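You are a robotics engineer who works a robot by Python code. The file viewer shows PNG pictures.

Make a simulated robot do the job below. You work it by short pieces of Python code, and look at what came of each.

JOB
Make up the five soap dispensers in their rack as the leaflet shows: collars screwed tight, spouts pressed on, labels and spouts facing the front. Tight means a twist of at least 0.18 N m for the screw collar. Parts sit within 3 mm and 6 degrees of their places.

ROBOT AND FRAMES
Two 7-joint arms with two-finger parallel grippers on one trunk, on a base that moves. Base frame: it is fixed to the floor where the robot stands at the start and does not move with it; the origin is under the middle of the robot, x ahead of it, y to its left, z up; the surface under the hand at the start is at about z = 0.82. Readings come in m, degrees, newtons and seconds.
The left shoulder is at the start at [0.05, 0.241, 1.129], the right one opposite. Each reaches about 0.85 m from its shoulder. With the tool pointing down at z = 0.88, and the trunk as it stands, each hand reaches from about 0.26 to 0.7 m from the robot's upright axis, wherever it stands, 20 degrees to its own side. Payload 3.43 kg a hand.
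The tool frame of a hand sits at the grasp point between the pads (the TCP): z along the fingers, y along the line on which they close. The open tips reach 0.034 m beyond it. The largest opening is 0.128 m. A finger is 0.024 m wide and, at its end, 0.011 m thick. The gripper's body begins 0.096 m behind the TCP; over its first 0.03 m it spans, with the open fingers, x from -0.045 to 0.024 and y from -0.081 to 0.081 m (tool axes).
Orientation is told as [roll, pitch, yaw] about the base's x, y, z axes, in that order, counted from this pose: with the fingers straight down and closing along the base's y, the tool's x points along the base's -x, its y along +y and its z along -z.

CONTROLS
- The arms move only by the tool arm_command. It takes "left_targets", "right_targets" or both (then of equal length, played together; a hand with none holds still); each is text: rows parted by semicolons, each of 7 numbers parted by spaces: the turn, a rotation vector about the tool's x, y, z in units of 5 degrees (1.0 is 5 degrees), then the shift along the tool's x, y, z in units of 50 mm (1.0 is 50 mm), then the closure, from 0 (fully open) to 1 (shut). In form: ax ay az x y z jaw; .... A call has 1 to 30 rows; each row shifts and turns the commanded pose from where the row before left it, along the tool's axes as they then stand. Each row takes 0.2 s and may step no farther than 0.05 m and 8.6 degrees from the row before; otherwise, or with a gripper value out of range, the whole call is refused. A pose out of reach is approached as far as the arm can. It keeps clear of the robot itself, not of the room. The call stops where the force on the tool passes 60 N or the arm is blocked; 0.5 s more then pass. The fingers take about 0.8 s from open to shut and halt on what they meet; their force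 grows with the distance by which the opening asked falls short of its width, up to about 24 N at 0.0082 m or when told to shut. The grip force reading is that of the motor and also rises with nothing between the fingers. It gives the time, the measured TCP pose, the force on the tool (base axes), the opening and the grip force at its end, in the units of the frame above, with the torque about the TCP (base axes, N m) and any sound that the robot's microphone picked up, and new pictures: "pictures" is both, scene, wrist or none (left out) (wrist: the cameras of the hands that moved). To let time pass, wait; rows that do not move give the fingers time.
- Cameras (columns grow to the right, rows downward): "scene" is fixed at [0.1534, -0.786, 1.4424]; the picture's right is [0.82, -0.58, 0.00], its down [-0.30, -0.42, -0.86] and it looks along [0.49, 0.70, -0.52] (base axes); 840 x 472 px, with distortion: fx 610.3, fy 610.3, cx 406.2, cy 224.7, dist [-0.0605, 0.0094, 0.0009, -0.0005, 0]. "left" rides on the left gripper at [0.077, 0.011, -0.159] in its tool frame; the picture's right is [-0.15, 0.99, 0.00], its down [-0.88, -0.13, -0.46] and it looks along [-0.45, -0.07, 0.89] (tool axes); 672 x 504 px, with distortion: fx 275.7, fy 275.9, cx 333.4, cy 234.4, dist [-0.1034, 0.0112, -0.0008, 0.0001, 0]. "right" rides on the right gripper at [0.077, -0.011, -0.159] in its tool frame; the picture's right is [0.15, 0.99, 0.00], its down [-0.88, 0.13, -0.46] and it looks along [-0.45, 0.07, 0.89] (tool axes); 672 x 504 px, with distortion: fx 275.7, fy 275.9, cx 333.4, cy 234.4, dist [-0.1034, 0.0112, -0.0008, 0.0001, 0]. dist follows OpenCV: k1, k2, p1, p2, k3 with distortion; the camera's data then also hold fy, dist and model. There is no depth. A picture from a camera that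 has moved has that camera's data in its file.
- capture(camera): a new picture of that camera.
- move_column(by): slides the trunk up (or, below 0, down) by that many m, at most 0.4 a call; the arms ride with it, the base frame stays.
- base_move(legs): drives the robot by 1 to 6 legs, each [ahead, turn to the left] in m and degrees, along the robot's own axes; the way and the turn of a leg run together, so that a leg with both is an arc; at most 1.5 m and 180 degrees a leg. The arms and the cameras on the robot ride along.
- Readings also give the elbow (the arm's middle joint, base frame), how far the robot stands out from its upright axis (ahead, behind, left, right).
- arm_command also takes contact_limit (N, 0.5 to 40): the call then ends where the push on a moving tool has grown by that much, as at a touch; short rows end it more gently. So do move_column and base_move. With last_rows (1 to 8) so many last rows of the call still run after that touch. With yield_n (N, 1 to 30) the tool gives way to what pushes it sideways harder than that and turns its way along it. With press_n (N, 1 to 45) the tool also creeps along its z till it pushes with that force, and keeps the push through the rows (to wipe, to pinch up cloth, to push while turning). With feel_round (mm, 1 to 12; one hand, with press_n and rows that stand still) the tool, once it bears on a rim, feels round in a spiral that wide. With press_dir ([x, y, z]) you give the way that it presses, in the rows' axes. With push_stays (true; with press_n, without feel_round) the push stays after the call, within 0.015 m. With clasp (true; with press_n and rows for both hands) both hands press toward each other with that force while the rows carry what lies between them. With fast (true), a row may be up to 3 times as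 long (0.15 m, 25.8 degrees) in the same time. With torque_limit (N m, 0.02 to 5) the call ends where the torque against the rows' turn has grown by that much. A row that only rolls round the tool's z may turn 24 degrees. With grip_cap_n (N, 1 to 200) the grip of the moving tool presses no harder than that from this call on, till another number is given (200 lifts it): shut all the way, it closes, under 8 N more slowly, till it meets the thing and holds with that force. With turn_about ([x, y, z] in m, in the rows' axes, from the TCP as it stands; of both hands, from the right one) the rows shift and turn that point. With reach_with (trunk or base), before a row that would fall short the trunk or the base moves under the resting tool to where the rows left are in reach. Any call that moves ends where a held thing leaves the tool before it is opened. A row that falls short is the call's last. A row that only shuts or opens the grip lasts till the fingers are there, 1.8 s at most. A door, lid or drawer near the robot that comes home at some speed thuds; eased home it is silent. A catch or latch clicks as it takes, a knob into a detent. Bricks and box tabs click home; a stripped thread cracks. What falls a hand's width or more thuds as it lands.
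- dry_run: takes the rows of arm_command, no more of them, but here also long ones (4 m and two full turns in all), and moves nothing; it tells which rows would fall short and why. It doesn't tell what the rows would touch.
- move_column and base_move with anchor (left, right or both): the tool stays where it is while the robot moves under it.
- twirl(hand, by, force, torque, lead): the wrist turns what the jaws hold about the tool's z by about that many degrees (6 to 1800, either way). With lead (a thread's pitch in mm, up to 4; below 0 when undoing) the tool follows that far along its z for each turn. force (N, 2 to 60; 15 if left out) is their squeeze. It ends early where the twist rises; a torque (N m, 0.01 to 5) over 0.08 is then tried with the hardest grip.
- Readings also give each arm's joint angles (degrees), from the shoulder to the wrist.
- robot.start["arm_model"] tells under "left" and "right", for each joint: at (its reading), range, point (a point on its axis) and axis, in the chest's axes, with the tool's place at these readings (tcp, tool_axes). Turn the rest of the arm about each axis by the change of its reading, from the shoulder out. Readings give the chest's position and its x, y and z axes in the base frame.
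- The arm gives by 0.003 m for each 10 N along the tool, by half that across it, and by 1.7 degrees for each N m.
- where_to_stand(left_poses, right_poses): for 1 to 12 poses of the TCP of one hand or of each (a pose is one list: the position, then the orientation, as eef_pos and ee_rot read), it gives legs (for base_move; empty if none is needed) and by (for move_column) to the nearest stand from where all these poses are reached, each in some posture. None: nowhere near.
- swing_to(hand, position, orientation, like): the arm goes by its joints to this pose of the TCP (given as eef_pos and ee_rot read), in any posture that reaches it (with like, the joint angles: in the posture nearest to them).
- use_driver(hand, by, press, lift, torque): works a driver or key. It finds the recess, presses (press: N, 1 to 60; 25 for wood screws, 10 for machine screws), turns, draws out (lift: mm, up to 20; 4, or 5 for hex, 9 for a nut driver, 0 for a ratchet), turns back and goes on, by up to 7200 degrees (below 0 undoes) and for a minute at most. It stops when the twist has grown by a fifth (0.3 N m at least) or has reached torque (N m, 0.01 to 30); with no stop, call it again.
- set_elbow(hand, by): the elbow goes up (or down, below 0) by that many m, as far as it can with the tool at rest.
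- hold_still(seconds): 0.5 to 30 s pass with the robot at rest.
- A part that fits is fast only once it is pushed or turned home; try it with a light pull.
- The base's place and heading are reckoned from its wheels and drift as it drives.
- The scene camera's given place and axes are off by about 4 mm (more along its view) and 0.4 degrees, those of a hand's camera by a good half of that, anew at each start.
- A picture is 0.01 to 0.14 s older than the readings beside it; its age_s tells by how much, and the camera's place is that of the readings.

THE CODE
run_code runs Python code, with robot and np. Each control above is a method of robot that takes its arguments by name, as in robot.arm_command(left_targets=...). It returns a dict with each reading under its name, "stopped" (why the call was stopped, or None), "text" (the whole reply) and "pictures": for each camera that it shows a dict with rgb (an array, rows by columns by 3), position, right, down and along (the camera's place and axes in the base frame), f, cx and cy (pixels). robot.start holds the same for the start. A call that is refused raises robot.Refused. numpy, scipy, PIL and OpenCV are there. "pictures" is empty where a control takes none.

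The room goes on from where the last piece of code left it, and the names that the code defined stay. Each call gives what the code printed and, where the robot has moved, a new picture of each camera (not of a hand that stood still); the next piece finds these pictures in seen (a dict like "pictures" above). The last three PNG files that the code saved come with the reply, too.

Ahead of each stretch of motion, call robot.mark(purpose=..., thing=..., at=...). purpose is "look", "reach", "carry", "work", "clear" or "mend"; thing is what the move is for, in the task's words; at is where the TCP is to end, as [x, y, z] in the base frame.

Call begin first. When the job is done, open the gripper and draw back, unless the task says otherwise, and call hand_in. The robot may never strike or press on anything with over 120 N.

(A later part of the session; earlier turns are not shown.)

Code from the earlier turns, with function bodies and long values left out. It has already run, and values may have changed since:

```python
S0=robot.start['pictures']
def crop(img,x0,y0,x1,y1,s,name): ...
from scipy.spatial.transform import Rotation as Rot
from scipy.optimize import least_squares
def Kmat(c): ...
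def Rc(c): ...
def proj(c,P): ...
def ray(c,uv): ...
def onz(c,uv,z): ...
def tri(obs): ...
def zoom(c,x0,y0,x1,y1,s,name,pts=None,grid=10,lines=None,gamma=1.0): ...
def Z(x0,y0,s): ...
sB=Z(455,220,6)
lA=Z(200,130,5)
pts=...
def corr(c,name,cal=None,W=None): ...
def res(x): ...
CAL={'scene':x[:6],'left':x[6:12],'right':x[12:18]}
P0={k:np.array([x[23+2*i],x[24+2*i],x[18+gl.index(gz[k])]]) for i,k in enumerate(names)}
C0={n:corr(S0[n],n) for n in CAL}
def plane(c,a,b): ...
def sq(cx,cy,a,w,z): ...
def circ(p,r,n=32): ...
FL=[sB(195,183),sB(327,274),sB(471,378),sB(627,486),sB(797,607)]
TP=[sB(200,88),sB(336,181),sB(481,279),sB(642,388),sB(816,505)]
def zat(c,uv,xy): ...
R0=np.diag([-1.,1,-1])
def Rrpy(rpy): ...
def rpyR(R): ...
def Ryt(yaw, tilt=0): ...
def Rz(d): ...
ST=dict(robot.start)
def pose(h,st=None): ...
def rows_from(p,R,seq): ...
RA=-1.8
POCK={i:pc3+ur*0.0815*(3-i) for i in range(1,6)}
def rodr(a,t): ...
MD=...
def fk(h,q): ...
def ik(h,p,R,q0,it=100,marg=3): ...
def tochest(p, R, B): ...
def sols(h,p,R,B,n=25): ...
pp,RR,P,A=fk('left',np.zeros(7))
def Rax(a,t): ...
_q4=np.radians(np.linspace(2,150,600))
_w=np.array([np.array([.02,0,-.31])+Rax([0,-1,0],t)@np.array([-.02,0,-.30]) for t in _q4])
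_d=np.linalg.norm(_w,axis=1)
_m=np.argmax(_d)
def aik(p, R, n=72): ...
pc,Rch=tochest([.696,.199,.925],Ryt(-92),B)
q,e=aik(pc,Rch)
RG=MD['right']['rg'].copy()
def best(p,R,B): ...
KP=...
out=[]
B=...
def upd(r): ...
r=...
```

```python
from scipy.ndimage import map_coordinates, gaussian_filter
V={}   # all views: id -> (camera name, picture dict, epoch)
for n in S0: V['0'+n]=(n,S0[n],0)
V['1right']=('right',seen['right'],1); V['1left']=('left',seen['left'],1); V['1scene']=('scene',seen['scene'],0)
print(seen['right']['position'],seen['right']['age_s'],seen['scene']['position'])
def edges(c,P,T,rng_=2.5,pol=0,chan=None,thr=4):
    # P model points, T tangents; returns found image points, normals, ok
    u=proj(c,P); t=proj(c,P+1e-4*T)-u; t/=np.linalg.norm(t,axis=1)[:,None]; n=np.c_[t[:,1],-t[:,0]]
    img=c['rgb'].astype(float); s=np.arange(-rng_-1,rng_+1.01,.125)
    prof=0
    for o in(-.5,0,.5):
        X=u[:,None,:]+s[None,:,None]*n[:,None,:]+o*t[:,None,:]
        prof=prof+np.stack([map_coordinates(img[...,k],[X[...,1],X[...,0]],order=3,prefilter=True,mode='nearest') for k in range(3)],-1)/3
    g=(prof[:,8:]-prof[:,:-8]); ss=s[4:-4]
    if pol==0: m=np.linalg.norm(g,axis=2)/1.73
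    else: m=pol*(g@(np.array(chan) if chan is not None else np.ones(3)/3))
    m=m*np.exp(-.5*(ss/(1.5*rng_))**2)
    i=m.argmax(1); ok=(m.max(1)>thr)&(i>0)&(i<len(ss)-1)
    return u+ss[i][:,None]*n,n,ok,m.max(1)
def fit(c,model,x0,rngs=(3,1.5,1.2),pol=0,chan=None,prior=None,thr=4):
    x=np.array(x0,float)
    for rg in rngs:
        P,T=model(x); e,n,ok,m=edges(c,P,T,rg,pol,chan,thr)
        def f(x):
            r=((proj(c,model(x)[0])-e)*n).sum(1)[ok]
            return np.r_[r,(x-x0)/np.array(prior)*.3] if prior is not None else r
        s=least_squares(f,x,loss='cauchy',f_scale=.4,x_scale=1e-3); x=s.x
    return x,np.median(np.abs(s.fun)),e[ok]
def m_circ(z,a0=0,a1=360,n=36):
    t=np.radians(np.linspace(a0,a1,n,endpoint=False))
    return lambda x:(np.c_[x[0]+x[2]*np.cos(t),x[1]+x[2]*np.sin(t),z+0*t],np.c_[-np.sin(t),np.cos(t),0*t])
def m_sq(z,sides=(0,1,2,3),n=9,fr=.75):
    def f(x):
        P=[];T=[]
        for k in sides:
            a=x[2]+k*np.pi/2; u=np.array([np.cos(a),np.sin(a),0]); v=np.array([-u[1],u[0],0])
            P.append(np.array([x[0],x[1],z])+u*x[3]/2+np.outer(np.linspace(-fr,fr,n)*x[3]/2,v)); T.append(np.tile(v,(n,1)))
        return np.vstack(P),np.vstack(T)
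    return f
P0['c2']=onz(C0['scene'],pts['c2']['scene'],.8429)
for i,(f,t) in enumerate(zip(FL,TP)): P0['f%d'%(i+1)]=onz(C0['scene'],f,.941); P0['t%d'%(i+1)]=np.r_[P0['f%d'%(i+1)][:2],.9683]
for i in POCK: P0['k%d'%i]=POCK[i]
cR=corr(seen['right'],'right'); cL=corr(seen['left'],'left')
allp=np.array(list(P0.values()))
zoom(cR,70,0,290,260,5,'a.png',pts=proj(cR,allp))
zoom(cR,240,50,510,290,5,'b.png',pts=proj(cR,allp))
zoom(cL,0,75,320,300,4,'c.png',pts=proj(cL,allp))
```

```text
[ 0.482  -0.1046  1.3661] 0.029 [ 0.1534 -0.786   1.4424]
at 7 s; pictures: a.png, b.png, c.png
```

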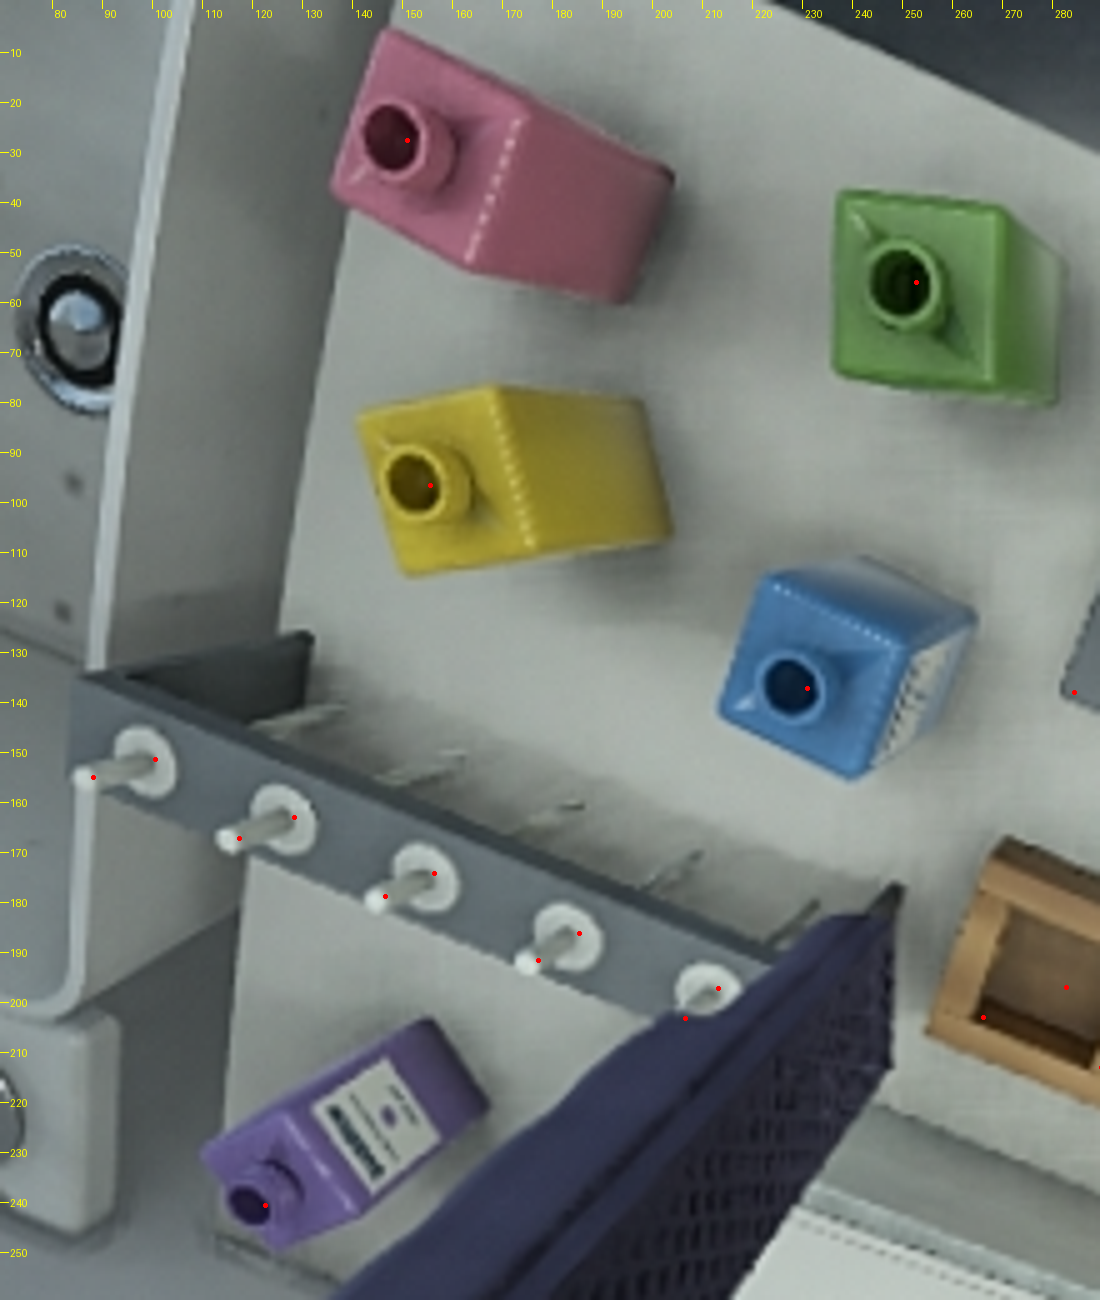

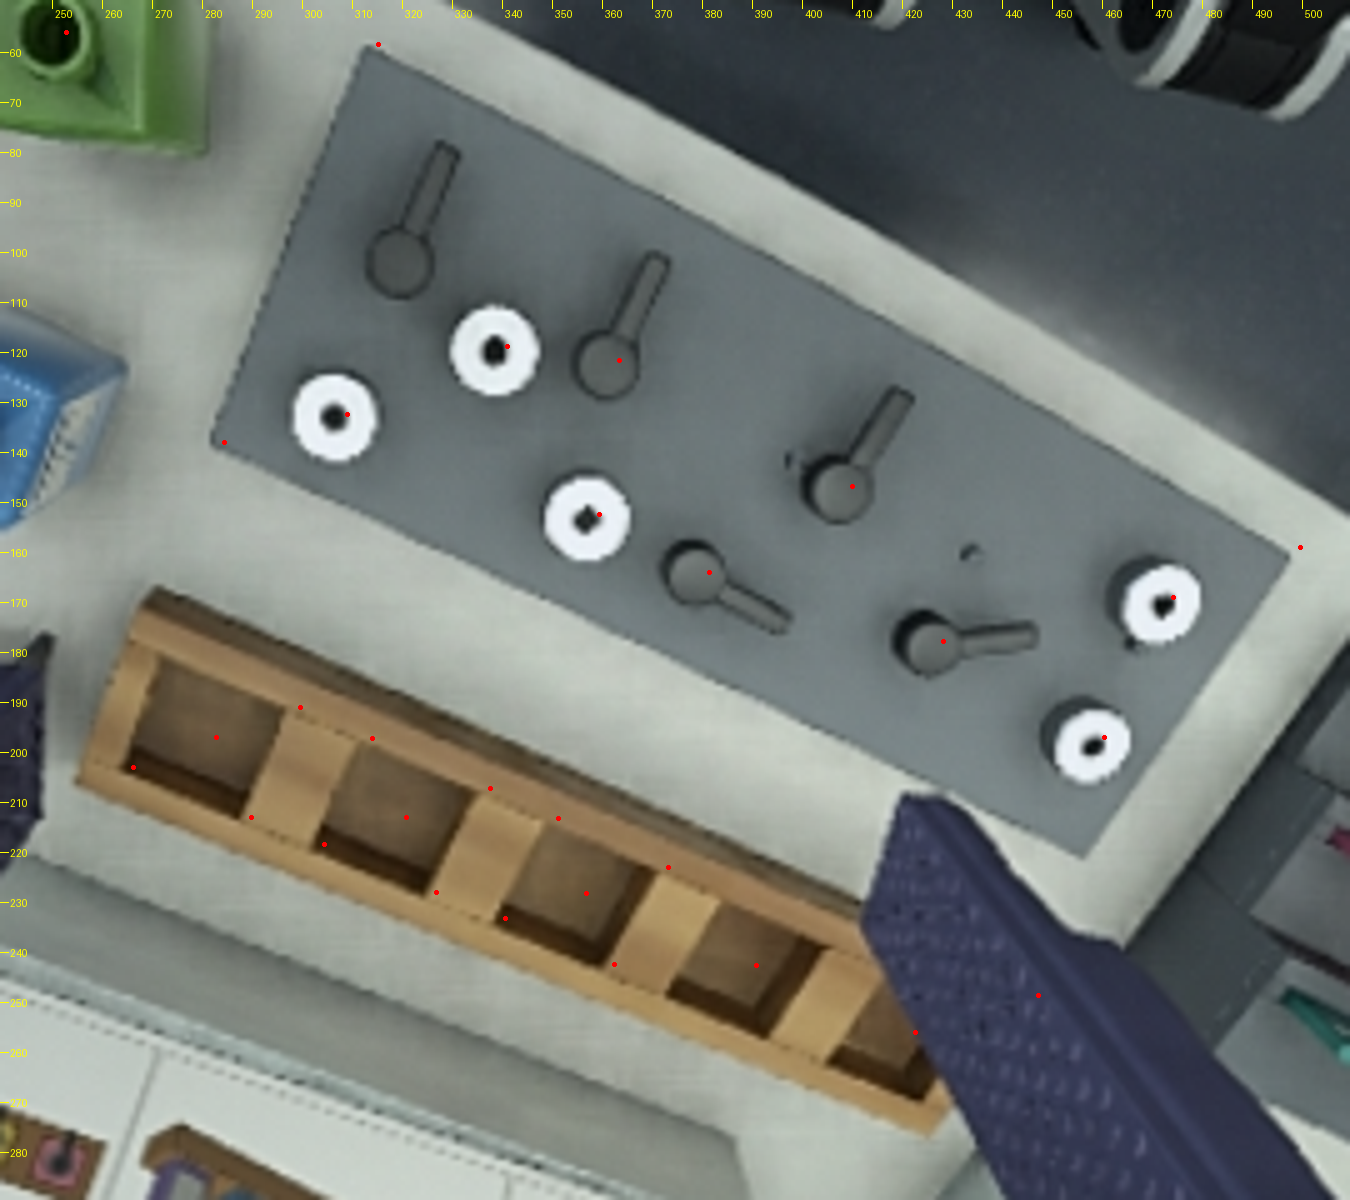

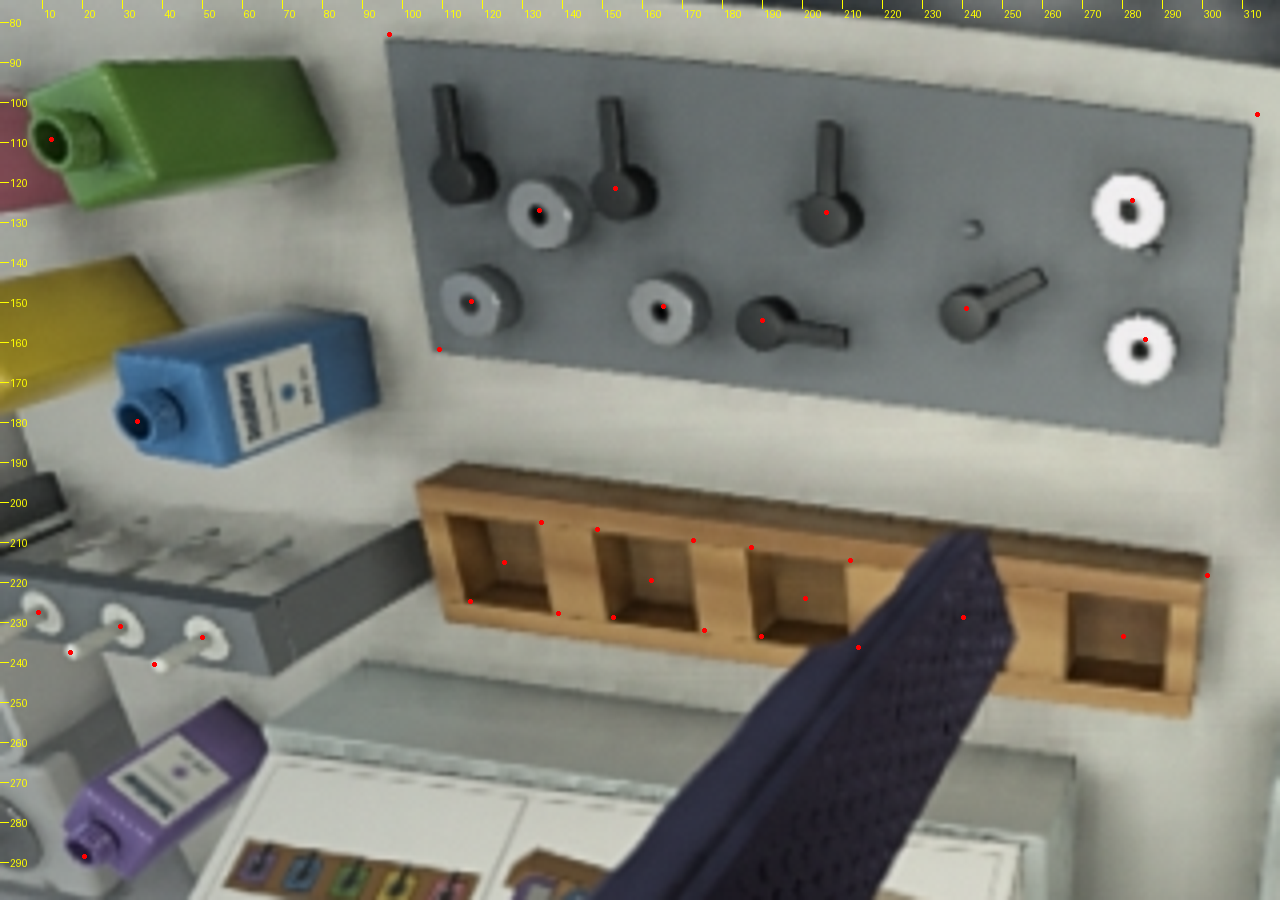

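```python
OBS={}  # (view,name)->uv
for k,v in pts.items():
    if k[0] in 'cs' or k.startswith('mat') or k in('pink','yellow','green','blue'):
        for c,uv in v.items(): OBS['0'+c,k]=np.array(uv)
OBS['0scene','purple']=np.array(sB(1076,260))
for i in range(5): OBS['0scene','f%d'%(i+1)]=np.array(FL[i]); OBS['0scene','t%d'%(i+1)]=np.array(TP[i])
a=Z(70,0,5); b=Z(240,50,5); c_=Z(0,75,4)
for k,uv in {'pink':a(390,137),'yellow':a(411,483),'green':a(902,283),'blue':a(790,687),'purple':a(249,1205),'f5':a(143,762),'f4':a(282,819),'f3':a(425,877),'f2':a(567,937),'t5':a(86,778),'t4':a(230,840),'t3':a(377,901),'t2':a(528,963),
 'c1':b(1163,604),'c2':b(1092,746),'c3':b(587,519),'c4':b(495,351),'c5':b(334,417),'s1':b(930,647),'s2':b(840,491),'s3':b(696,575),'s4':b(606,365),'s5':b(400,264),'matFR':b(365,44),'matBR':b(210,444),'matFL':b(1291,557),'matBL':b(1084,858)}.items(): OBS['1right',k]=np.array(uv)
for k,uv in {'green':c_(48,141),'blue':c_(133,424),'purple':c_(82,858),'c1':c_(1129,211),'c2':c_(1140,350),'c3':c_(660,311),'c4':c_(538,214),'c5':c_(470,304),'matFR':c_(386,38),'matBR':c_(433,351),'matFL':c_(1254,124),'matBL':c_(1220,445),'f1':c_(206,639),'f2':c_(122,626),'t1':c_(161,665),'t2':c_(76,653)}.items(): OBS['1left',k]=np.array(uv)
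OBS['0left','s5']=np.array(lA(181,351))
def grp(k):
    if k in('pink','yellow','green','blue','purple'): return 'neck'
    if k.startswith('mat'): return 'mat'
    return {'c':'col','s':'sp','f':'fl','t':'top','k':'rack','n':'neckR','g':'flR','u':'topR','d':'colR'}[k[0]]
ZG={'neck':.9394,'mat':.8216,'col':.8429,'sp':.8419,'fl':.941,'top':.9683,'rack':.8537}
EP=np.zeros(3); VN={}
def cam(vid,cal=None,ep=None,vn=None):
    n,c,e=V[vid]; d=corr(c,n,cal); ep=EP if ep is None else ep; v=(VN if vn is None else vn).get(vid)
    if v is not None:
        Q=Rot.from_rotvec(v[:3]).as_matrix(); d['position']=d['position']+v[3:]
        for k in('right','down','along'): d[k]=Q@d[k]
    if e==0:
        Q=Rz(np.degrees(ep[2])); o=np.array([.6,0,0]); d['position']=Q@(d['position']-o)+o+[ep[0],ep[1],0]
        for k in('right','down','along'): d[k]=Q@d[k]
    return d
RAD={'neck':(.0085,1),'col':(.016,-1),'fl':(.012,-1)}
def refine(vid,k,show=None):
    c=cam(vid); g=grp(k); z=ZG[g]; p=onz(c,OBS[vid,k],z)
    if g in RAD:
        x,m,e=fit(c,m_circ(z),[p[0],p[1],RAD[g][0]],rngs=(1.5,1.2),pol=0,prior=[.003,.003,.001])
        uv=proj(c,[x[0],x[1],z])[0]; print(vid,k,np.round(uv-OBS[vid,k],1),round(x[2]*1000,1),round(m,2)); OBS[vid,k]=uv
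for (vid,k) in list(OBS):
    if grp(k)=='neck' or (grp(k)=='col' and vid in('1right','0left')): refine(vid,k)
def pocket(vid,i,p0,sides=(0,1,2,3)):
    c=cam(vid); z=ZG['rack']
    x,m,e=fit(c,m_sq(z,sides),[p0[0],p0[1],np.radians(RA),.051],rngs=(2.5,1.5,1.2),prior=[.005,.005,.02,.002])
    OBS[vid,'k%d'%i]=proj(c,[x[0],x[1],z])[0]; print(vid,i,x[:2],np.degrees(x[2]).round(1),x[3].round(4),round(m,2)); return e
E1=[pocket('1right',i,POCK[i]+[.003,-.004,0]) for i in (2,3,4,5)]
E2=[pocket('0left',i,POCK[i]) for i in (1,2,3,4,5)]
E3=[pocket('1left',i,POCK[i]+[.002,-.002,0]) for i in (1,4,5)]
E4=[pocket('1scene',i,POCK[i]) for i in (1,2,3,4)]
zoom(cam('1right'),250,160,440,280,6,'a.png',pts=np.vstack(E1))
zoom(cam('0left'),230,240,450,315,6,'b.png',pts=np.vstack(E2))
zoom(cam('1scene'),310,175,470,290,7,'c.png',pts=np.vstack(E4))
```

```text
0scene pink [-0.   0.2] 8.2 0.06
0right pink [-0.1  0. ] 8.1 0.06
0left pink [ 0.2 -0.1] 7.9 0.06
0scene yellow [0.  0.3] 8.1 0.06
0right yellow [0.  0.3] 8.0 0.08
0left yellow [0.2 0.1] 7.8 0.04
0scene green [0.  0.3] 8.2 0.06
0right green [0.3 0.1] 8.2 0.07
0left green [0.1 0.2] 8.1 0.08
0scene blue [0.1 0.3] 8.0 0.07
0right blue [0.2 0.2] 8.1 0.08
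0left c1 [0.1 0.1] 15.3 0.11
0left c3 [0.  0.3] 15.3 0.08
0left c4 [0.1 0.1] 15.2 0.07
0scene purple [0.2 0.1] 8.1 0.08
1right pink [0.2 0.3] 8.3 0.06
1right yellow [0.6 0.2] 8.2 0.05
1right green [-0.3  0.1] 8.3 0.07
1right blue [0.1 0.2] 8.2 0.05
1right purple [0.1 0.2] 8.3 0.07
1right c1 [-0.1  0.2] 15.4 0.08
1right c2 [ 0.1 -0. ] 15.5 0.11
1right c3 [0.1 0.2] 15.5 0.15
1right c4 [-0.   0.1] 15.2 0.12
1right c5 [0.1 0.2] 15.1 0.09
1left green [0.7 0.3] 8.0 0.06
1left blue [ 0.2 -0.4] 8.1 0.06
1left purple [-0.6 -1.4] 8.0 0.04
1right 2 [0.6985 0.1145] -2.1 0.0519 0.07
1right 3 [0.6954 0.0324] -2.2 0.0522 0.07
1right 4 [ 0.6924 -0.0498] -2.1 0.052 0.06
1right 5 [ 0.6893 -0.1315] -1.8 0.0521 0.08
0left 1 [0.6973 0.1995] -1.3 0.0516 0.08
0left 2 [0.6944 0.1172] -1.7 0.0514 0.07
0left 3 [0.6915 0.0362] -2.0 0.0514 0.09
0left 4 [ 0.6889 -0.0459] -2.2 0.0516 0.08
0left 5 [ 0.6862 -0.1274] -1.5 0.0515 0.06
1left 1 [0.7003 0.196 ] -2.3 0.0515 0.08
1left 4 [ 0.6904 -0.0485] -2.0 0.0515 0.07
1left 5 [ 0.6874 -0.1301] -1.9 0.0512 0.08
1scene 1 [0.6964 0.1994] -1.8 0.0512 0.07
1scene 2 [0.6939 0.1178] -1.9 0.0512 0.06
1scene 3 [0.6913 0.0364] -2.0 0.0516 0.04
1scene 4 [ 0.6887 -0.0455] -2.0 0.0516 0.06
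at 7 s; pictures: a.png, b.png, c.png
```

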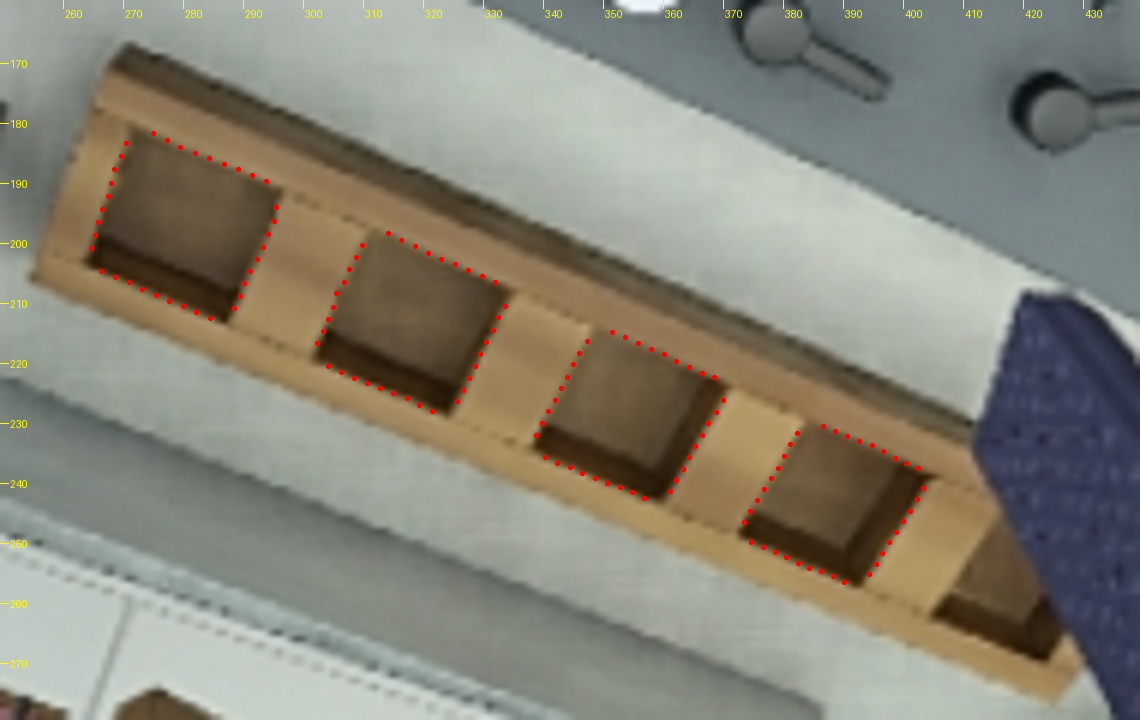

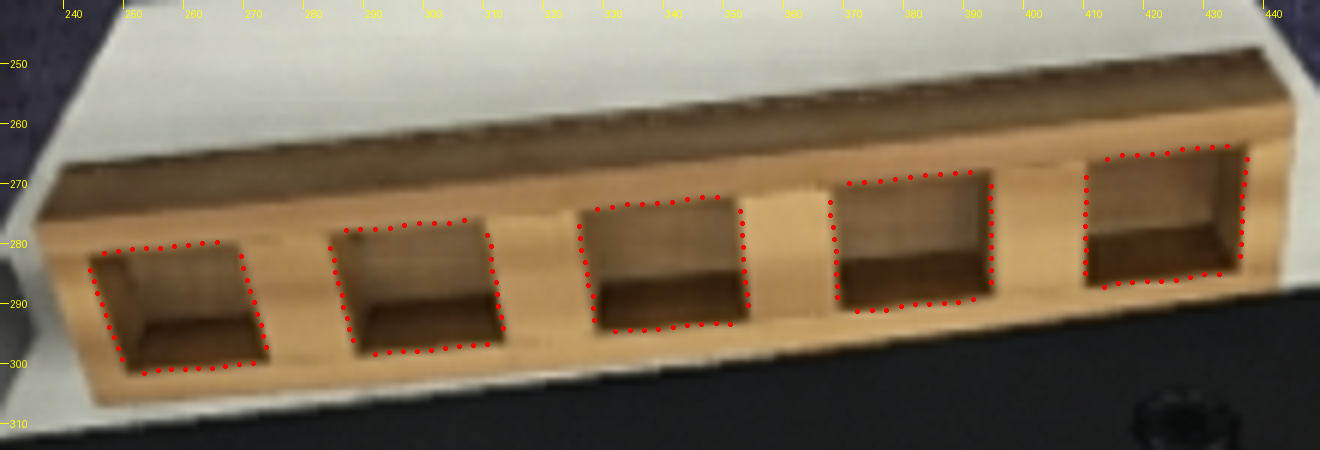

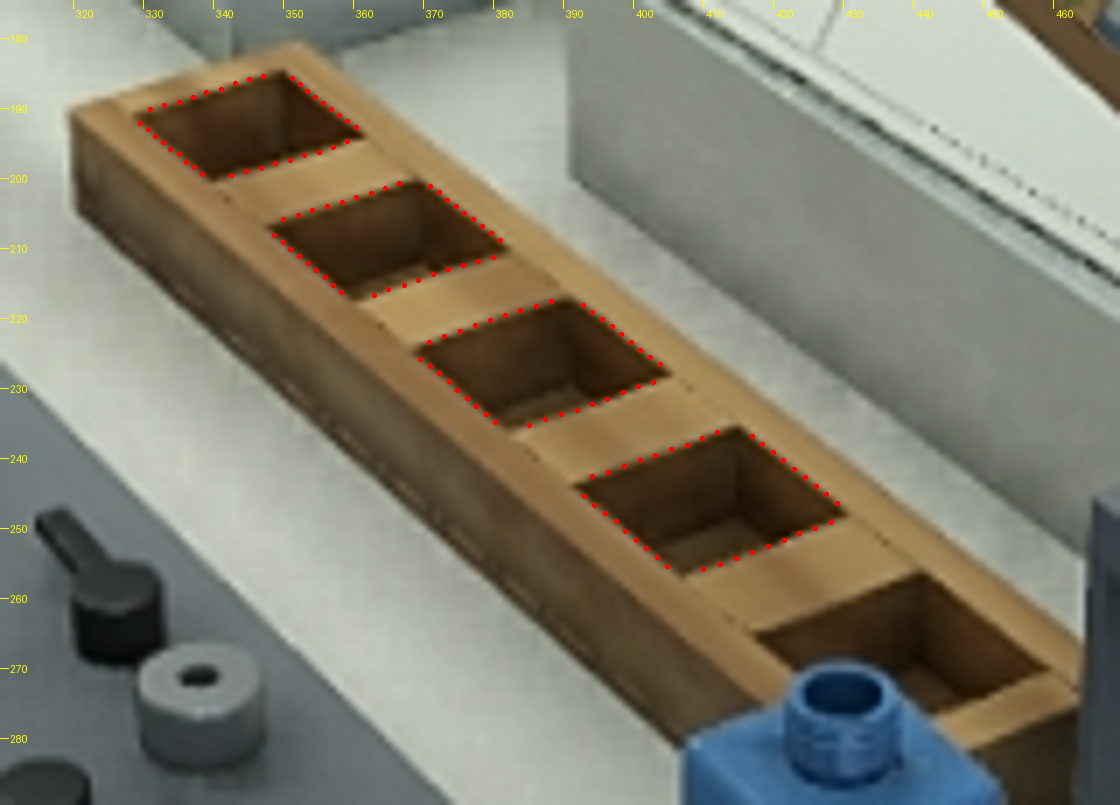

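```python
from scipy.sparse import lil_matrix
del OBS['1left','purple']
PT={}
SIG={}
def BA(verbose=True):
    global CAL,EP,VN
    vids=sorted({v for v,k in OBS}); hv=[v for v in vids if V[v][0]!='scene']
    nm=sorted({k for v,k in OBS}); gl=sorted({grp(k) for k in nm})
    for k in nm:
        if k not in PT:
            v=[v for v,kk in OBS if kk==k][0]; PT[k]=onz(cam(v),OBS[v,k],ZG[grp(k)])
    x0=np.concatenate([CAL['scene'],CAL['left'],CAL['right'],EP]+[VN.get(v,np.zeros(6)) for v in hv]+[[ZG[g] for g in gl]]+[PT[k][:2] for k in nm])
    o1=21;o2=o1+6*len(hv);o3=o2+len(gl)
    gi=np.array([gl.index(grp(k)) for k in nm])
    per={v:([nm.index(k) for vv,k in OBS if vv==v],np.array([OBS[vv,k] for vv,k in OBS if vv==v]),np.array([SIG.get((vv,k),.4 if grp(k) in('mat','top','sp') else .2) for vv,k in OBS if vv==v])) for v in vids}
    def un(x): return {'scene':x[:6],'left':x[6:12],'right':x[12:18]},x[18:21],{v:x[o1+6*i:o1+6*i+6] for i,v in enumerate(hv)},np.c_[x[o3:].reshape(-1,2),x[o2:o3][gi]]
    pr=np.concatenate([[np.radians(.3)]*3,[.003,.003,.005]]+[[np.radians(.2)]*3+[.002]*3]*2+[[.01,.01,.02]]+[[np.radians(.06)]*3+[.0005]*3]*len(hv))
    def res(x):
        cal,ep,vn,P=un(x)
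        return np.concatenate([((proj(cam(v,cal,ep,vn),P[per[v][0]])-per[v][1])/per[v][2][:,None]).ravel() for v in vids]+[x[:o2]/pr])
    s=least_squares(res,x0,x_scale=1e-3,loss='soft_l1',f_scale=2,max_nfev=15)
    CAL,EP,VN,P=un(s.x)
    for g,z in zip(gl,s.x[o2:o3]): ZG[g]=z
    for k,p in zip(nm,P): PT[k]=p
    sd=np.sqrt(np.diag(np.linalg.pinv(s.jac.T@s.jac)))
    if verbose:
        print('rms',np.sqrt(np.mean(s.fun[:-o2]**2)).round(2),'EP',EP,{g:round(ZG[g],4) for g in gl})
        for n in CAL: print(n,np.degrees(CAL[n][:3]).round(2),(CAL[n][3:]*1000).round(2))
        print('sd right',np.degrees(sd[12:15]).round(2),(sd[15:18]*1000).round(2))
        for v in hv[-8:]: print(' ',v,np.degrees(VN[v][:3]).round(2),(VN[v][3:]*1000).round(2))
        for v in vids:
            e=proj(cam(v),P[per[v][0]])-per[v][1]
            for i,ee in zip(per[v][0],e):
                if np.abs(ee).max()>.8: print('  out',v,nm[i],ee.round(1))
BA()
for k in PT: print(k,PT[k])
def curB(): 
    cp=ST['chest position']; return (cp[0],cp[1],ST['robot x, y, heading'][2],cp[2])
q0=np.array(ST['right_joint angles']); B=curB()
tp=np.r_[PT['pink'][:2],1.04]
q,e=aik(*tochest(tp,Ryt(-8),B)); m=np.minimum(q-RG[:,0],RG[:,1]-q).min(1)
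for qq,ee,mm in zip(q,e,m):
    if mm>5:
        path=np.array([Rz(B[2])@fk('right',q0+(qq-q0)*t)[0]+[B[0],B[1],B[3]] for t in np.linspace(0,1,21)]); d=path[-1]-path[0]; d/=np.linalg.norm(d)
        print(qq.round(),ee,round(mm),np.linalg.norm(np.cross(path-path[0],d),axis=1).max().round(3),path[:,2].min().round(3),path[10])
```

```text
rms 0.47 EP [ 0.0029 -0.0037 -0.0077] {'col': np.float64(0.8434), 'fl': np.float64(0.9407), 'mat': np.float64(0.823), 'neck': np.float64(0.9401), 'rack': np.float64(0.8548), 'sp': np.float64(0.8423), 'top': np.float64(0.9674)}
scene [-0.29 -0.04 -0.26] [ 1.37 -2.33  0.21]
left [-0.03  0.2  -0.04] [0.46 0.12 0.64]
right [-0.07 -0.15  0.09] [-0.28 -1.33 -0.31]
sd right [0.1  0.1  0.12] [1.49 1.48 1.42]
  0left [ 0.02  0.02 -0.  ] [ 0.01  0.22 -0.13]
  0right [-0.   -0.02  0.  ] [-0.05 -0.24  0.22]
  1left [-0.02 -0.02 -0.01] [ 0.07 -0.19  0.09]
  1right [0.   0.03 0.01] [-0.08  0.2  -0.24]
blue [ 0.5917 -0.2309  0.9401]
c1 [0.4929 0.1947 0.8434]
c2 [0.5537 0.2015 0.8434]
c3 [ 0.5538 -0.0264  0.8434]
c4 [ 0.5125 -0.0815  0.8434]
c5 [ 0.5561 -0.1262  0.8434]
f1 [ 0.6982 -0.2334  0.9407]
f2 [ 0.6963 -0.2826  0.9407]
f3 [ 0.694  -0.3325  0.9407]
f4 [ 0.6924 -0.3823  0.9407]
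f5 [ 0.6905 -0.4323  0.9407]
green [ 0.4753 -0.2305  0.9401]
k1 [0.7006 0.1949 0.8548]
k2 [0.6973 0.113  0.8548]
k3 [0.6941 0.0317 0.8548]
k4 [ 0.6909 -0.0502  0.8548]
k5 [ 0.6877 -0.1317  0.8548]
matBL [0.602  0.2394 0.823 ]
matBR [ 0.5858 -0.168   0.823 ]
matFL [0.4536 0.2449 0.823 ]
matFR [ 0.4375 -0.1618  0.823 ]
pink [ 0.4872 -0.3767  0.9401]
purple [ 0.8498 -0.3864  0.9401]
s1 [0.5454 0.1187 0.8423]
s2 [0.5072 0.0564 0.8423]
s3 [0.5572 0.0213 0.8423]
s4 [ 0.5014 -0.0428  0.8423]
s5 [ 0.4979 -0.1236  0.8423]
t1 [ 0.6984 -0.2322  0.9674]
t2 [ 0.6966 -0.282   0.9674]
t3 [ 0.6942 -0.3319  0.9674]
t4 [ 0.6925 -0.3817  0.9674]
t5 [ 0.6904 -0.4316  0.9674]
yellow [ 0.5748 -0.3535  0.9401]
[154.  16. 117. 105.  21.  51. 126.] [ 0.1846 -0.3434  0.2607] 16 0.592 0.973 [ 0.0053 -0.2645  1.4133]
[158.  18. 119. 105.  15.  50. 131.] [ 0.1673 -0.3523  0.2653] 12 0.599 0.967 [-0.0033 -0.2651  1.4125]
[162.  20. 121. 105.   8.  49. 136.] [ 0.1498 -0.3618  0.2683] 8 0.606 0.96 [-0.0113 -0.2658  1.4117]
[ 89.  10.  73. 105.  86. 106.  87.] [ 0.3526 -0.3114  0.0008] 9 0.448 1.04 [ 0.1723 -0.2413  1.3975]
[ 93.   8.  76. 105.  84. 102.  88.] [ 0.3531 -0.3061  0.0202] 13 0.456 1.038 [ 0.1647 -0.2418  1.4005]
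[ 97.   8.  79. 105.  81.  98.  88.] [ 0.3521 -0.3017  0.0397] 17 0.464 1.036 [ 0.1566 -0.2426  1.4034]
[101.   7.  81. 105.  78.  94.  89.] [ 0.3495 -0.2982  0.0593] 21 0.473 1.034 [ 0.1478 -0.2438  1.4061]
[105.   6.  84. 105.  75.  90.  90.] [ 0.3455 -0.2956  0.0788] 25 0.481 1.032 [ 0.1386 -0.2453  1.4085]
[108.   6.  86. 105.  72.  87.  91.] [ 0.34   -0.2939  0.0981] 28 0.49 1.029 [ 0.1289 -0.2469  1.4107]
[112.   6.  89. 105.  69.  83.  92.] [ 0.3331 -0.2932  0.1169] 29 0.499 1.026 [ 0.1189 -0.2487  1.4125]
[116.   6.  92. 105.  66.  79.  94.] [ 0.3248 -0.2934  0.1352] 29 0.508 1.024 [ 0.1085 -0.2506  1.4139]
[120.   6.  95. 105.  62.  75.  96.] [ 0.3152 -0.2945  0.1528] 29 0.517 1.02 [ 0.0978 -0.2525  1.415 ]
[124.   7.  97. 105.  59.  72.  98.] [ 0.3043 -0.2966  0.1696] 30 0.526 1.015 [ 0.087  -0.2544  1.4158]
[128.   7. 100. 105.  55.  69. 100.] [ 0.2923 -0.2995  0.1854] 30 0.534 1.01 [ 0.0761 -0.2562  1.4162]
[132.   8. 103. 105.  51.  65. 103.] [ 0.2792 -0.3034  0.2002] 31 0.543 1.005 [ 0.0652 -0.2579  1.4163]
[136.   9. 105. 105.  47.  62. 106.] [ 0.2652 -0.3082  0.2138] 32 0.552 0.999 [ 0.0545 -0.2594  1.4161]
[140.  10. 108. 105.  42.  59. 109.] [ 0.2503 -0.3137  0.2261] 30 0.56 0.994 [ 0.0439 -0.2607  1.4158]
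[143.  11. 110. 105.  37.  57. 113.] [ 0.2347 -0.3201  0.237 ] 27 0.568 0.988 [ 0.0337 -0.2619  1.4153]
[147.  13. 112. 105.  32.  55. 117.] [ 0.2185 -0.3272  0.2464] 23 0.576 0.983 [ 0.0238 -0.2629  1.4147]
[151.  14. 115. 105.  27.  53. 121.] [ 0.2017 -0.335   0.2543] 19 0.584 0.978 [ 0.0143 -0.2637  1.414 ]
at 7 s; pictures: none, as the robot has not moved
```

```python
def fam(p,R,B=None,step=2,out=True):
    B=B or curB(); q,e=aik(*tochest(p,R,B))
    if q is None: print('   none'); return
    RG0=MD['right']['rg']; m=np.minimum(q-RG0[:,0],RG0[:,1]-q).min(1)
    for qq,ee,mm in list(zip(q,e,m))[::step]:
        if qq[2]<20 and qq[5]<116 and ee[2]>-.12 and mm>-8: print('  ',qq.round(),ee.round(2),round(mm))
for nm,p,R in [('pinkH',[.487,-.377,1.04],Ryt(-8)),('pink',[.487,-.377,.92],Ryt(-8)),('yellow',[.575,-.353,.92],Ryt(28)),('green',[.475,-.23,.92],Ryt(16)),('blue',[.592,-.231,.92],Ryt(-94)),('purple',[.85,-.386,.92],Ryt(-45,30)),('pump5',[.69,-.432,.98],Ryt(-30,15)),('pump5H',[.69,-.432,1.1],Ryt(-30,15)),('s5',[.498,-.124,.86],Ryt(0)),('p1',[.70,.195,.93],Ryt(-92))]:
    print(nm); fam(p,R)
```

```text
pinkH
pink
yellow
green
blue
   [ 139.   80. -150.  105.  -86.   76.  -52.] [ 0.1  -0.54  0.04] -3
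   [ 86.  85. -92. 105. -92.  84. -52.] [ 0.1  -0.55 -0.  ] 31
   [ 31.  81. -31. 105. -98.  92. -52.] [ 0.1  -0.55 -0.04] 23
   [  18.   73.  -12.  105. -104.  100.  -54.] [ 0.1  -0.54 -0.08] 15
   [  15.   66.   -3.  105. -110.  108.  -56.] [ 0.1  -0.52 -0.12] 7
purple
   [ 100.   43. -154.   34.  -58.   47. -133.] [ 0.28 -0.45  0.02] -7
   [  98.   46. -143.   34.  -69.   49. -131.] [ 0.28 -0.45  0.02] 4
   [  96.   48. -131.   34.  -79.   52. -130.] [ 0.27 -0.46  0.01] 16
   [  92.   49. -119.   34.  -89.   55. -130.] [ 0.27 -0.46 -0.  ] 28
   [  88.   50. -106.   34.  -98.   58. -130.] [ 0.26 -0.47 -0.01] 32
   [  84.   51.  -94.   34. -108.   61. -131.] [ 0.26 -0.47 -0.02] 32
   [  79.   51.  -80.   34. -117.   63. -132.] [ 0.26 -0.47 -0.04] 32
   [  75.   50.  -68.   34. -125.   66. -134.] [ 0.26 -0.47 -0.05] 32
   [  71.   49.  -55.   34. -134.   68. -136.] [ 0.26 -0.46 -0.06] 30
   [  68.   47.  -43.   34. -143.   70. -138.] [ 0.26 -0.46 -0.07] 21
   [  65.   44.  -32.   34. -152.   72. -141.] [ 0.26 -0.45 -0.08] 12
   [  64.   42.  -21.   34. -160.   73. -143.] [ 0.27 -0.44 -0.09] 4
   [  63.   39.  -11.   34. -169.   74. -146.] [ 0.27 -0.43 -0.09] -5
   [  63.   31.   18.   34.  165.   73. -155.] [ 0.29 -0.41 -0.1 ] -1
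pump5
   [ 133.   82. -137.   70.  -91.   75. -149.] [ 0.1  -0.55  0.03] 10
   [  90.   84.  -86.   70.  -99.   80. -150.] [ 0.1  -0.55  0.  ] 22
   [  50.   81.  -39.   70. -107.   86. -151.] [ 0.11 -0.55 -0.03] 21
   [  37.   76.  -17.   70. -115.   91. -153.] [ 0.11 -0.54 -0.05] 19
   [  33.   71.   -5.   70. -123.   97. -156.] [ 0.12 -0.53 -0.08] 16
   [  33.   65.    3.   70. -132.  101. -159.] [ 0.14 -0.52 -0.1 ] 13
   [  34.   60.   10.   70. -141.  105. -164.] [ 0.15 -0.51 -0.12] 8
pump5H
   [ 152.   73. -148.   63.  -85.   87. -153.] [ 0.11 -0.53  0.08] -1
   [ 139.   77. -126.   63.  -93.   92. -153.] [ 0.12 -0.54  0.06] 19
   [ 116.   79.  -95.   63. -102.   97. -154.] [ 0.12 -0.54  0.03] 18
   [  92.   78.  -63.   63. -111.  102. -156.] [ 0.13 -0.54  0.01] 13
   [  76.   74.  -38.   63. -120.  107. -158.] [ 0.15 -0.54 -0.01] 8
   [  67.   70.  -22.   63. -129.  111. -161.] [ 0.16 -0.53 -0.03] 4
   [  64.   65.  -10.   63. -139.  115. -165.] [ 0.18 -0.52 -0.04] 0
s5
   [ 118.   76. -142.  128. -100.   67. -115.] [ 0.13 -0.54  0.03] 5
   [  79.   81.  -98.  128. -104.   76. -117.] [ 0.12 -0.54 -0.02] 16
   [  31.   78.  -47.  128. -107.   85. -119.] [ 0.1  -0.54 -0.06] 16
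   [  12.   71.  -24.  128. -111.   93. -122.] [ 0.09 -0.53 -0.1 ] 16
p1
   [ 108.   -3. -146.   50.  -34.   66.  -43.] [ 0.35 -0.21  0.08] 1
   [ 106.   -0. -137.   50.  -44.   69.  -40.] [ 0.35 -0.23  0.07] 10
   [ 103.    3. -128.   50.  -55.   72.  -37.] [ 0.36 -0.24  0.06] 19
   [  99.    5. -119.   50.  -64.   76.  -34.] [ 0.36 -0.25  0.04] 28
   [  96.    7. -109.   50.  -74.   80.  -33.] [ 0.36 -0.26  0.02] 30
   [ 92.   8. -99.  50. -83.  84. -32.] [ 0.36 -0.26  0.01] 31
   [ 87.   8. -90.  50. -92.  88. -32.] [ 0.36 -0.26 -0.01] 27
   [  83.    8.  -80.   50. -101.   92.  -32.] [ 0.36 -0.26 -0.03] 23
   [  79.    6.  -71.   50. -110.   97.  -33.] [ 0.36 -0.26 -0.05] 18
   [  75.    5.  -61.   50. -119.  100.  -35.] [ 0.35 -0.25 -0.07] 15
   [  72.    3.  -52.   50. -129.  104.  -38.] [ 0.35 -0.24 -0.08] 11
   [  69.   -0.  -43.   50. -139.  107.  -41.] [ 0.34 -0.23 -0.1 ] 8
   [  66.   -4.  -34.   50. -149.  110.  -44.] [ 0.34 -0.21 -0.11] 5
   [  64.   -7.  -25.   50. -159.  111.  -48.] [ 0.33 -0.19 -0.12] 4
   [ 62. -19.   2.  50. 168. 112. -62.] [ 0.32 -0.14 -0.12] -4
   [ 63. -23.  12.  50. 158. 111. -66.] [ 0.31 -0.12 -0.11] 0
at 7 s; pictures: none, as the robot has not moved
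```

```python
def aik2(p,R,n=72):
    q,e=aik(p,R,n)
    if q is None: return None,None
    q2=q.copy(); q2[:,0]=(q[:,0]+180+90)%360-90; q2[:,1]=180-q[:,1]; q2[:,2]=(q[:,2]+360)%360-180
    return np.r_[q,q2],np.r_[e,e]
RG0=MD['right']['rg']
def near(p,R,q1=92,B=None):
    q,e=aik2(*tochest(p,R,B or curB()),n=720)
    if q is None: return None
    ok=(q[:,2]<-20)&(q[:,2]>-160)&(q[:,1]>-40)&(q[:,1]<160)
    i=np.argmin(np.abs(q[:,0]-q1)+1e3*~ok); return q[i]
for nm,p,R in [('pinkH',[.487,-.377,1.04],Ryt(-8)),('pink',[.487,-.377,.92],Ryt(-8)),('pink',[.487,-.377,.92],Ryt(-98)),('yellow',[.575,-.353,.92],Ryt(28)),('yellow',[.575,-.353,.92],Ryt(-62)),('green',[.475,-.23,.92],Ryt(16)),('green',[.475,-.23,.92],Ryt(-74)),('blue',[.592,-.231,.92],Ryt(-94))]:
    print(nm,near(p,R).round(),near(p,R,70).round())
for yaw in (-8,-98):
  for q1 in (60,75,90):
    qq=near(np.r_[PT['pink'][:2],1.05],Ryt(yaw),q1)
    path=np.array([Rz(B[2])@fk('right',q0+(qq-q0)*t)[0]+[B[0],B[1],B[3]] for t in np.linspace(0,1,21)]); d=path[-1]-path[0]; d/=np.linalg.norm(d)
    print(qq.round(),np.linalg.norm(np.cross(path-path[0],d),axis=1).max().round(3),path[:,2].min().round(3),path[10])
p,R=pose('right')
for yaw in (-8,-98):
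    print(robot.dry_run(right_targets=rows_from(p,R,[(np.r_[PT['pink'][:2],1.05],Ryt(yaw),0),(np.r_[PT['pink'][:2],.92],Ryt(yaw),0),(np.r_[PT['pink'][:2],1.07],Ryt(yaw),0),([.7,.195,1.05],Ryt(yaw-84),0)]))['text'])
```

```text
pinkH [  92.  110.  -76.  105.  -86.  106. -162.] [  70.  113.  -62.  105.  -80.   97. -163.]
pink [  92.  112.  -97.  107.  -92.   85. -162.] [  70.  112.  -83.  107.  -86.   76. -162.]
pink [ 92. 112. -97. 107. -92.  85. -72.] [ 70. 112. -83. 107. -86.  76. -72.]
yellow [ 90.  95. -96.  94. -90.  84. 165.] [ 71.  95. -79.  94. -89.  82. 165.]
yellow [  90.   95.  -96.   94.  -90.   84. -105.] [  71.   95.  -79.   94.  -89.   82. -105.]
green [  91.  104.  -98.  129.  -95.   85. -156.] [  71.  104.  -81.  129.  -93.   80. -155.]
green [ 91. 104. -98. 129. -95.  85. -66.] [ 71. 104. -81. 129. -93.  80. -65.]
blue [ 90.  85. -97. 105. -92.  84. -52.] [ 70.  84. -75. 105. -93.  86. -52.]
[  60.  115.  -55.  105.  -76.   94. -164.] 0.082 1.05 [ 0.5324 -0.2958  1.1809]
[  75.  112.  -63.  105.  -81.  102. -162.] 0.095 1.05 [ 0.5171 -0.3169  1.1861]
[  90.  110.  -72.  105.  -85.  107. -162.] 0.106 1.05 [ 0.5021 -0.3353  1.188 ]
[ 60. 115. -55. 105. -76.  94. -74.] 0.082 1.05 [ 0.5325 -0.2958  1.1809]
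[ 75. 112. -63. 105. -81. 102. -72.] 0.095 1.05 [ 0.5171 -0.3169  1.1861]
[ 90. 110. -72. 105. -85. 107. -72.] 0.106 1.05 [ 0.5022 -0.3353  1.188 ]
every row is in reach
every row is in reach
at 7 s; pictures: scene
```

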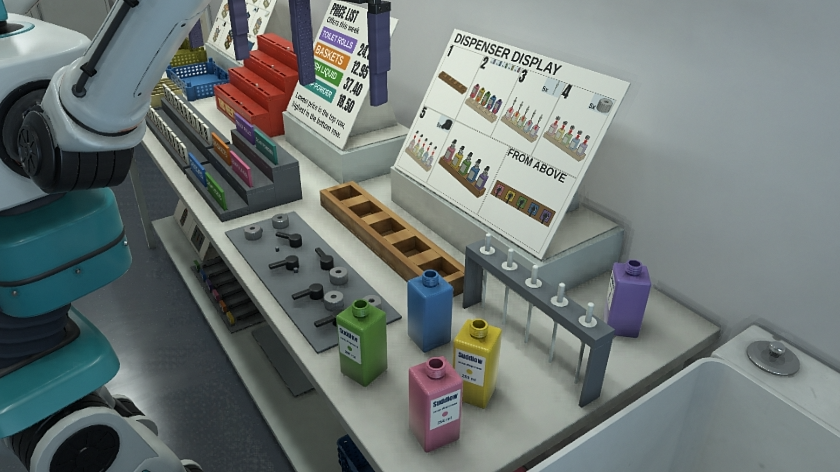

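```python
MNT={}
for h in('left','right'):
    Ms=[];ts=[]
    for st,pic in[(robot.start,S0[h]),(ST,V['1'+h][1])]:
        p,R=pose(h,st); Ms.append(Rc(pic)@R); ts.append(R.T@(pic['position']-p))
    MNT[h]=(Rot.from_matrix(Ms).mean().as_matrix(),np.mean(ts,0)); print(h,ts,Ms[0])
def simcam(h,p,R):
    c=dict(S0[h]); c['position']=np.array(p)+R@MNT[h][1]; c['right'],c['down'],c['along']=MNT[h][0]@R.T; return corr(c,h)
tg=np.array([np.r_[PT['k%d'%i][:2],z] for i in range(1,6) for z in(.86,1.0)])
pl,Rl=pose('left')
for tp,rpy in [([.52,.43,1.14],[-25,-20,0]),([.54,.42,1.12],[-30,-25,0]),([.56,.42,1.10],[-35,-20,0]),([.56,.42,1.10],[-30,-30,-5]),([.58,.42,1.10],[-35,-25,0])]:
    c=simcam('left',tp,Rrpy(rpy)); print(tp,rpy,c['position'],Rrpy(rpy)[:,2]); print(proj(c,tg).round().T)
    print(robot.dry_run(left_targets=rows_from(pl,Rl,[(tp,Rrpy(rpy),0)]))['text'])
```

```text
left [array([ 0.0764,  0.0104, -0.1585]), array([ 0.0761,  0.0116, -0.1581])] [[-0.1434  0.9897  0.0008]
 [-0.8806 -0.1272 -0.4565]
 [-0.4517 -0.0661  0.8897]]
right [array([ 0.0753, -0.0108, -0.1577]), array([ 0.0753, -0.0122, -0.1587])] [[ 0.146   0.9893 -0.0016]
 [-0.8804  0.1292 -0.4563]
 [-0.4512  0.0681  0.8898]]
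[0.52, 0.43, 1.14] [-25, -20, 0] [0.4015 0.507  1.2439] [ 0.31   -0.4226 -0.8517]
[[303. 271. 271. 236. 243. 207. 218. 182. 196. 160.]
 [182. 232. 181. 227. 180. 224. 180. 221. 180. 218.]]
every row is in reach
[0.54, 0.42, 1.12] [-30, -25, 0] [0.416  0.5088 1.2066] [ 0.366  -0.5    -0.7849]
[[315. 280. 282. 246. 254. 217. 229. 193. 208. 173.]
 [163. 218. 162. 213. 162. 209. 162. 206. 162. 203.]]
every row is in reach
[0.56, 0.42, 1.1] [-35, -20, 0] [0.4468 0.5198 1.1894] [ 0.2802 -0.5736 -0.7698]
[[324. 280. 291. 248. 264. 222. 241. 200. 222. 182.]
 [172. 224. 169. 217. 168. 211. 166. 206. 165. 202.]]
every row is in reach
[0.56, 0.42, 1.1] [-30, -30, -5] [0.4372 0.5199 1.1755] [ 0.3878 -0.5358 -0.75  ]
[[314. 281. 282. 248. 254. 221. 231. 198. 212. 180.]
 [156. 218. 158. 215. 161. 213. 163. 211. 166. 210.]]
every row is in reach
[0.58, 0.42, 1.1] [-35, -25, 0] [0.4595 0.5198 1.1792] [ 0.3462 -0.5736 -0.7424]
[[318. 275. 285. 243. 258. 216. 234. 194. 215. 176.]
 [150. 207. 149. 201. 149. 197. 150. 193. 150. 190.]]
every row is in reach
at 7 s; pictures: scene
```

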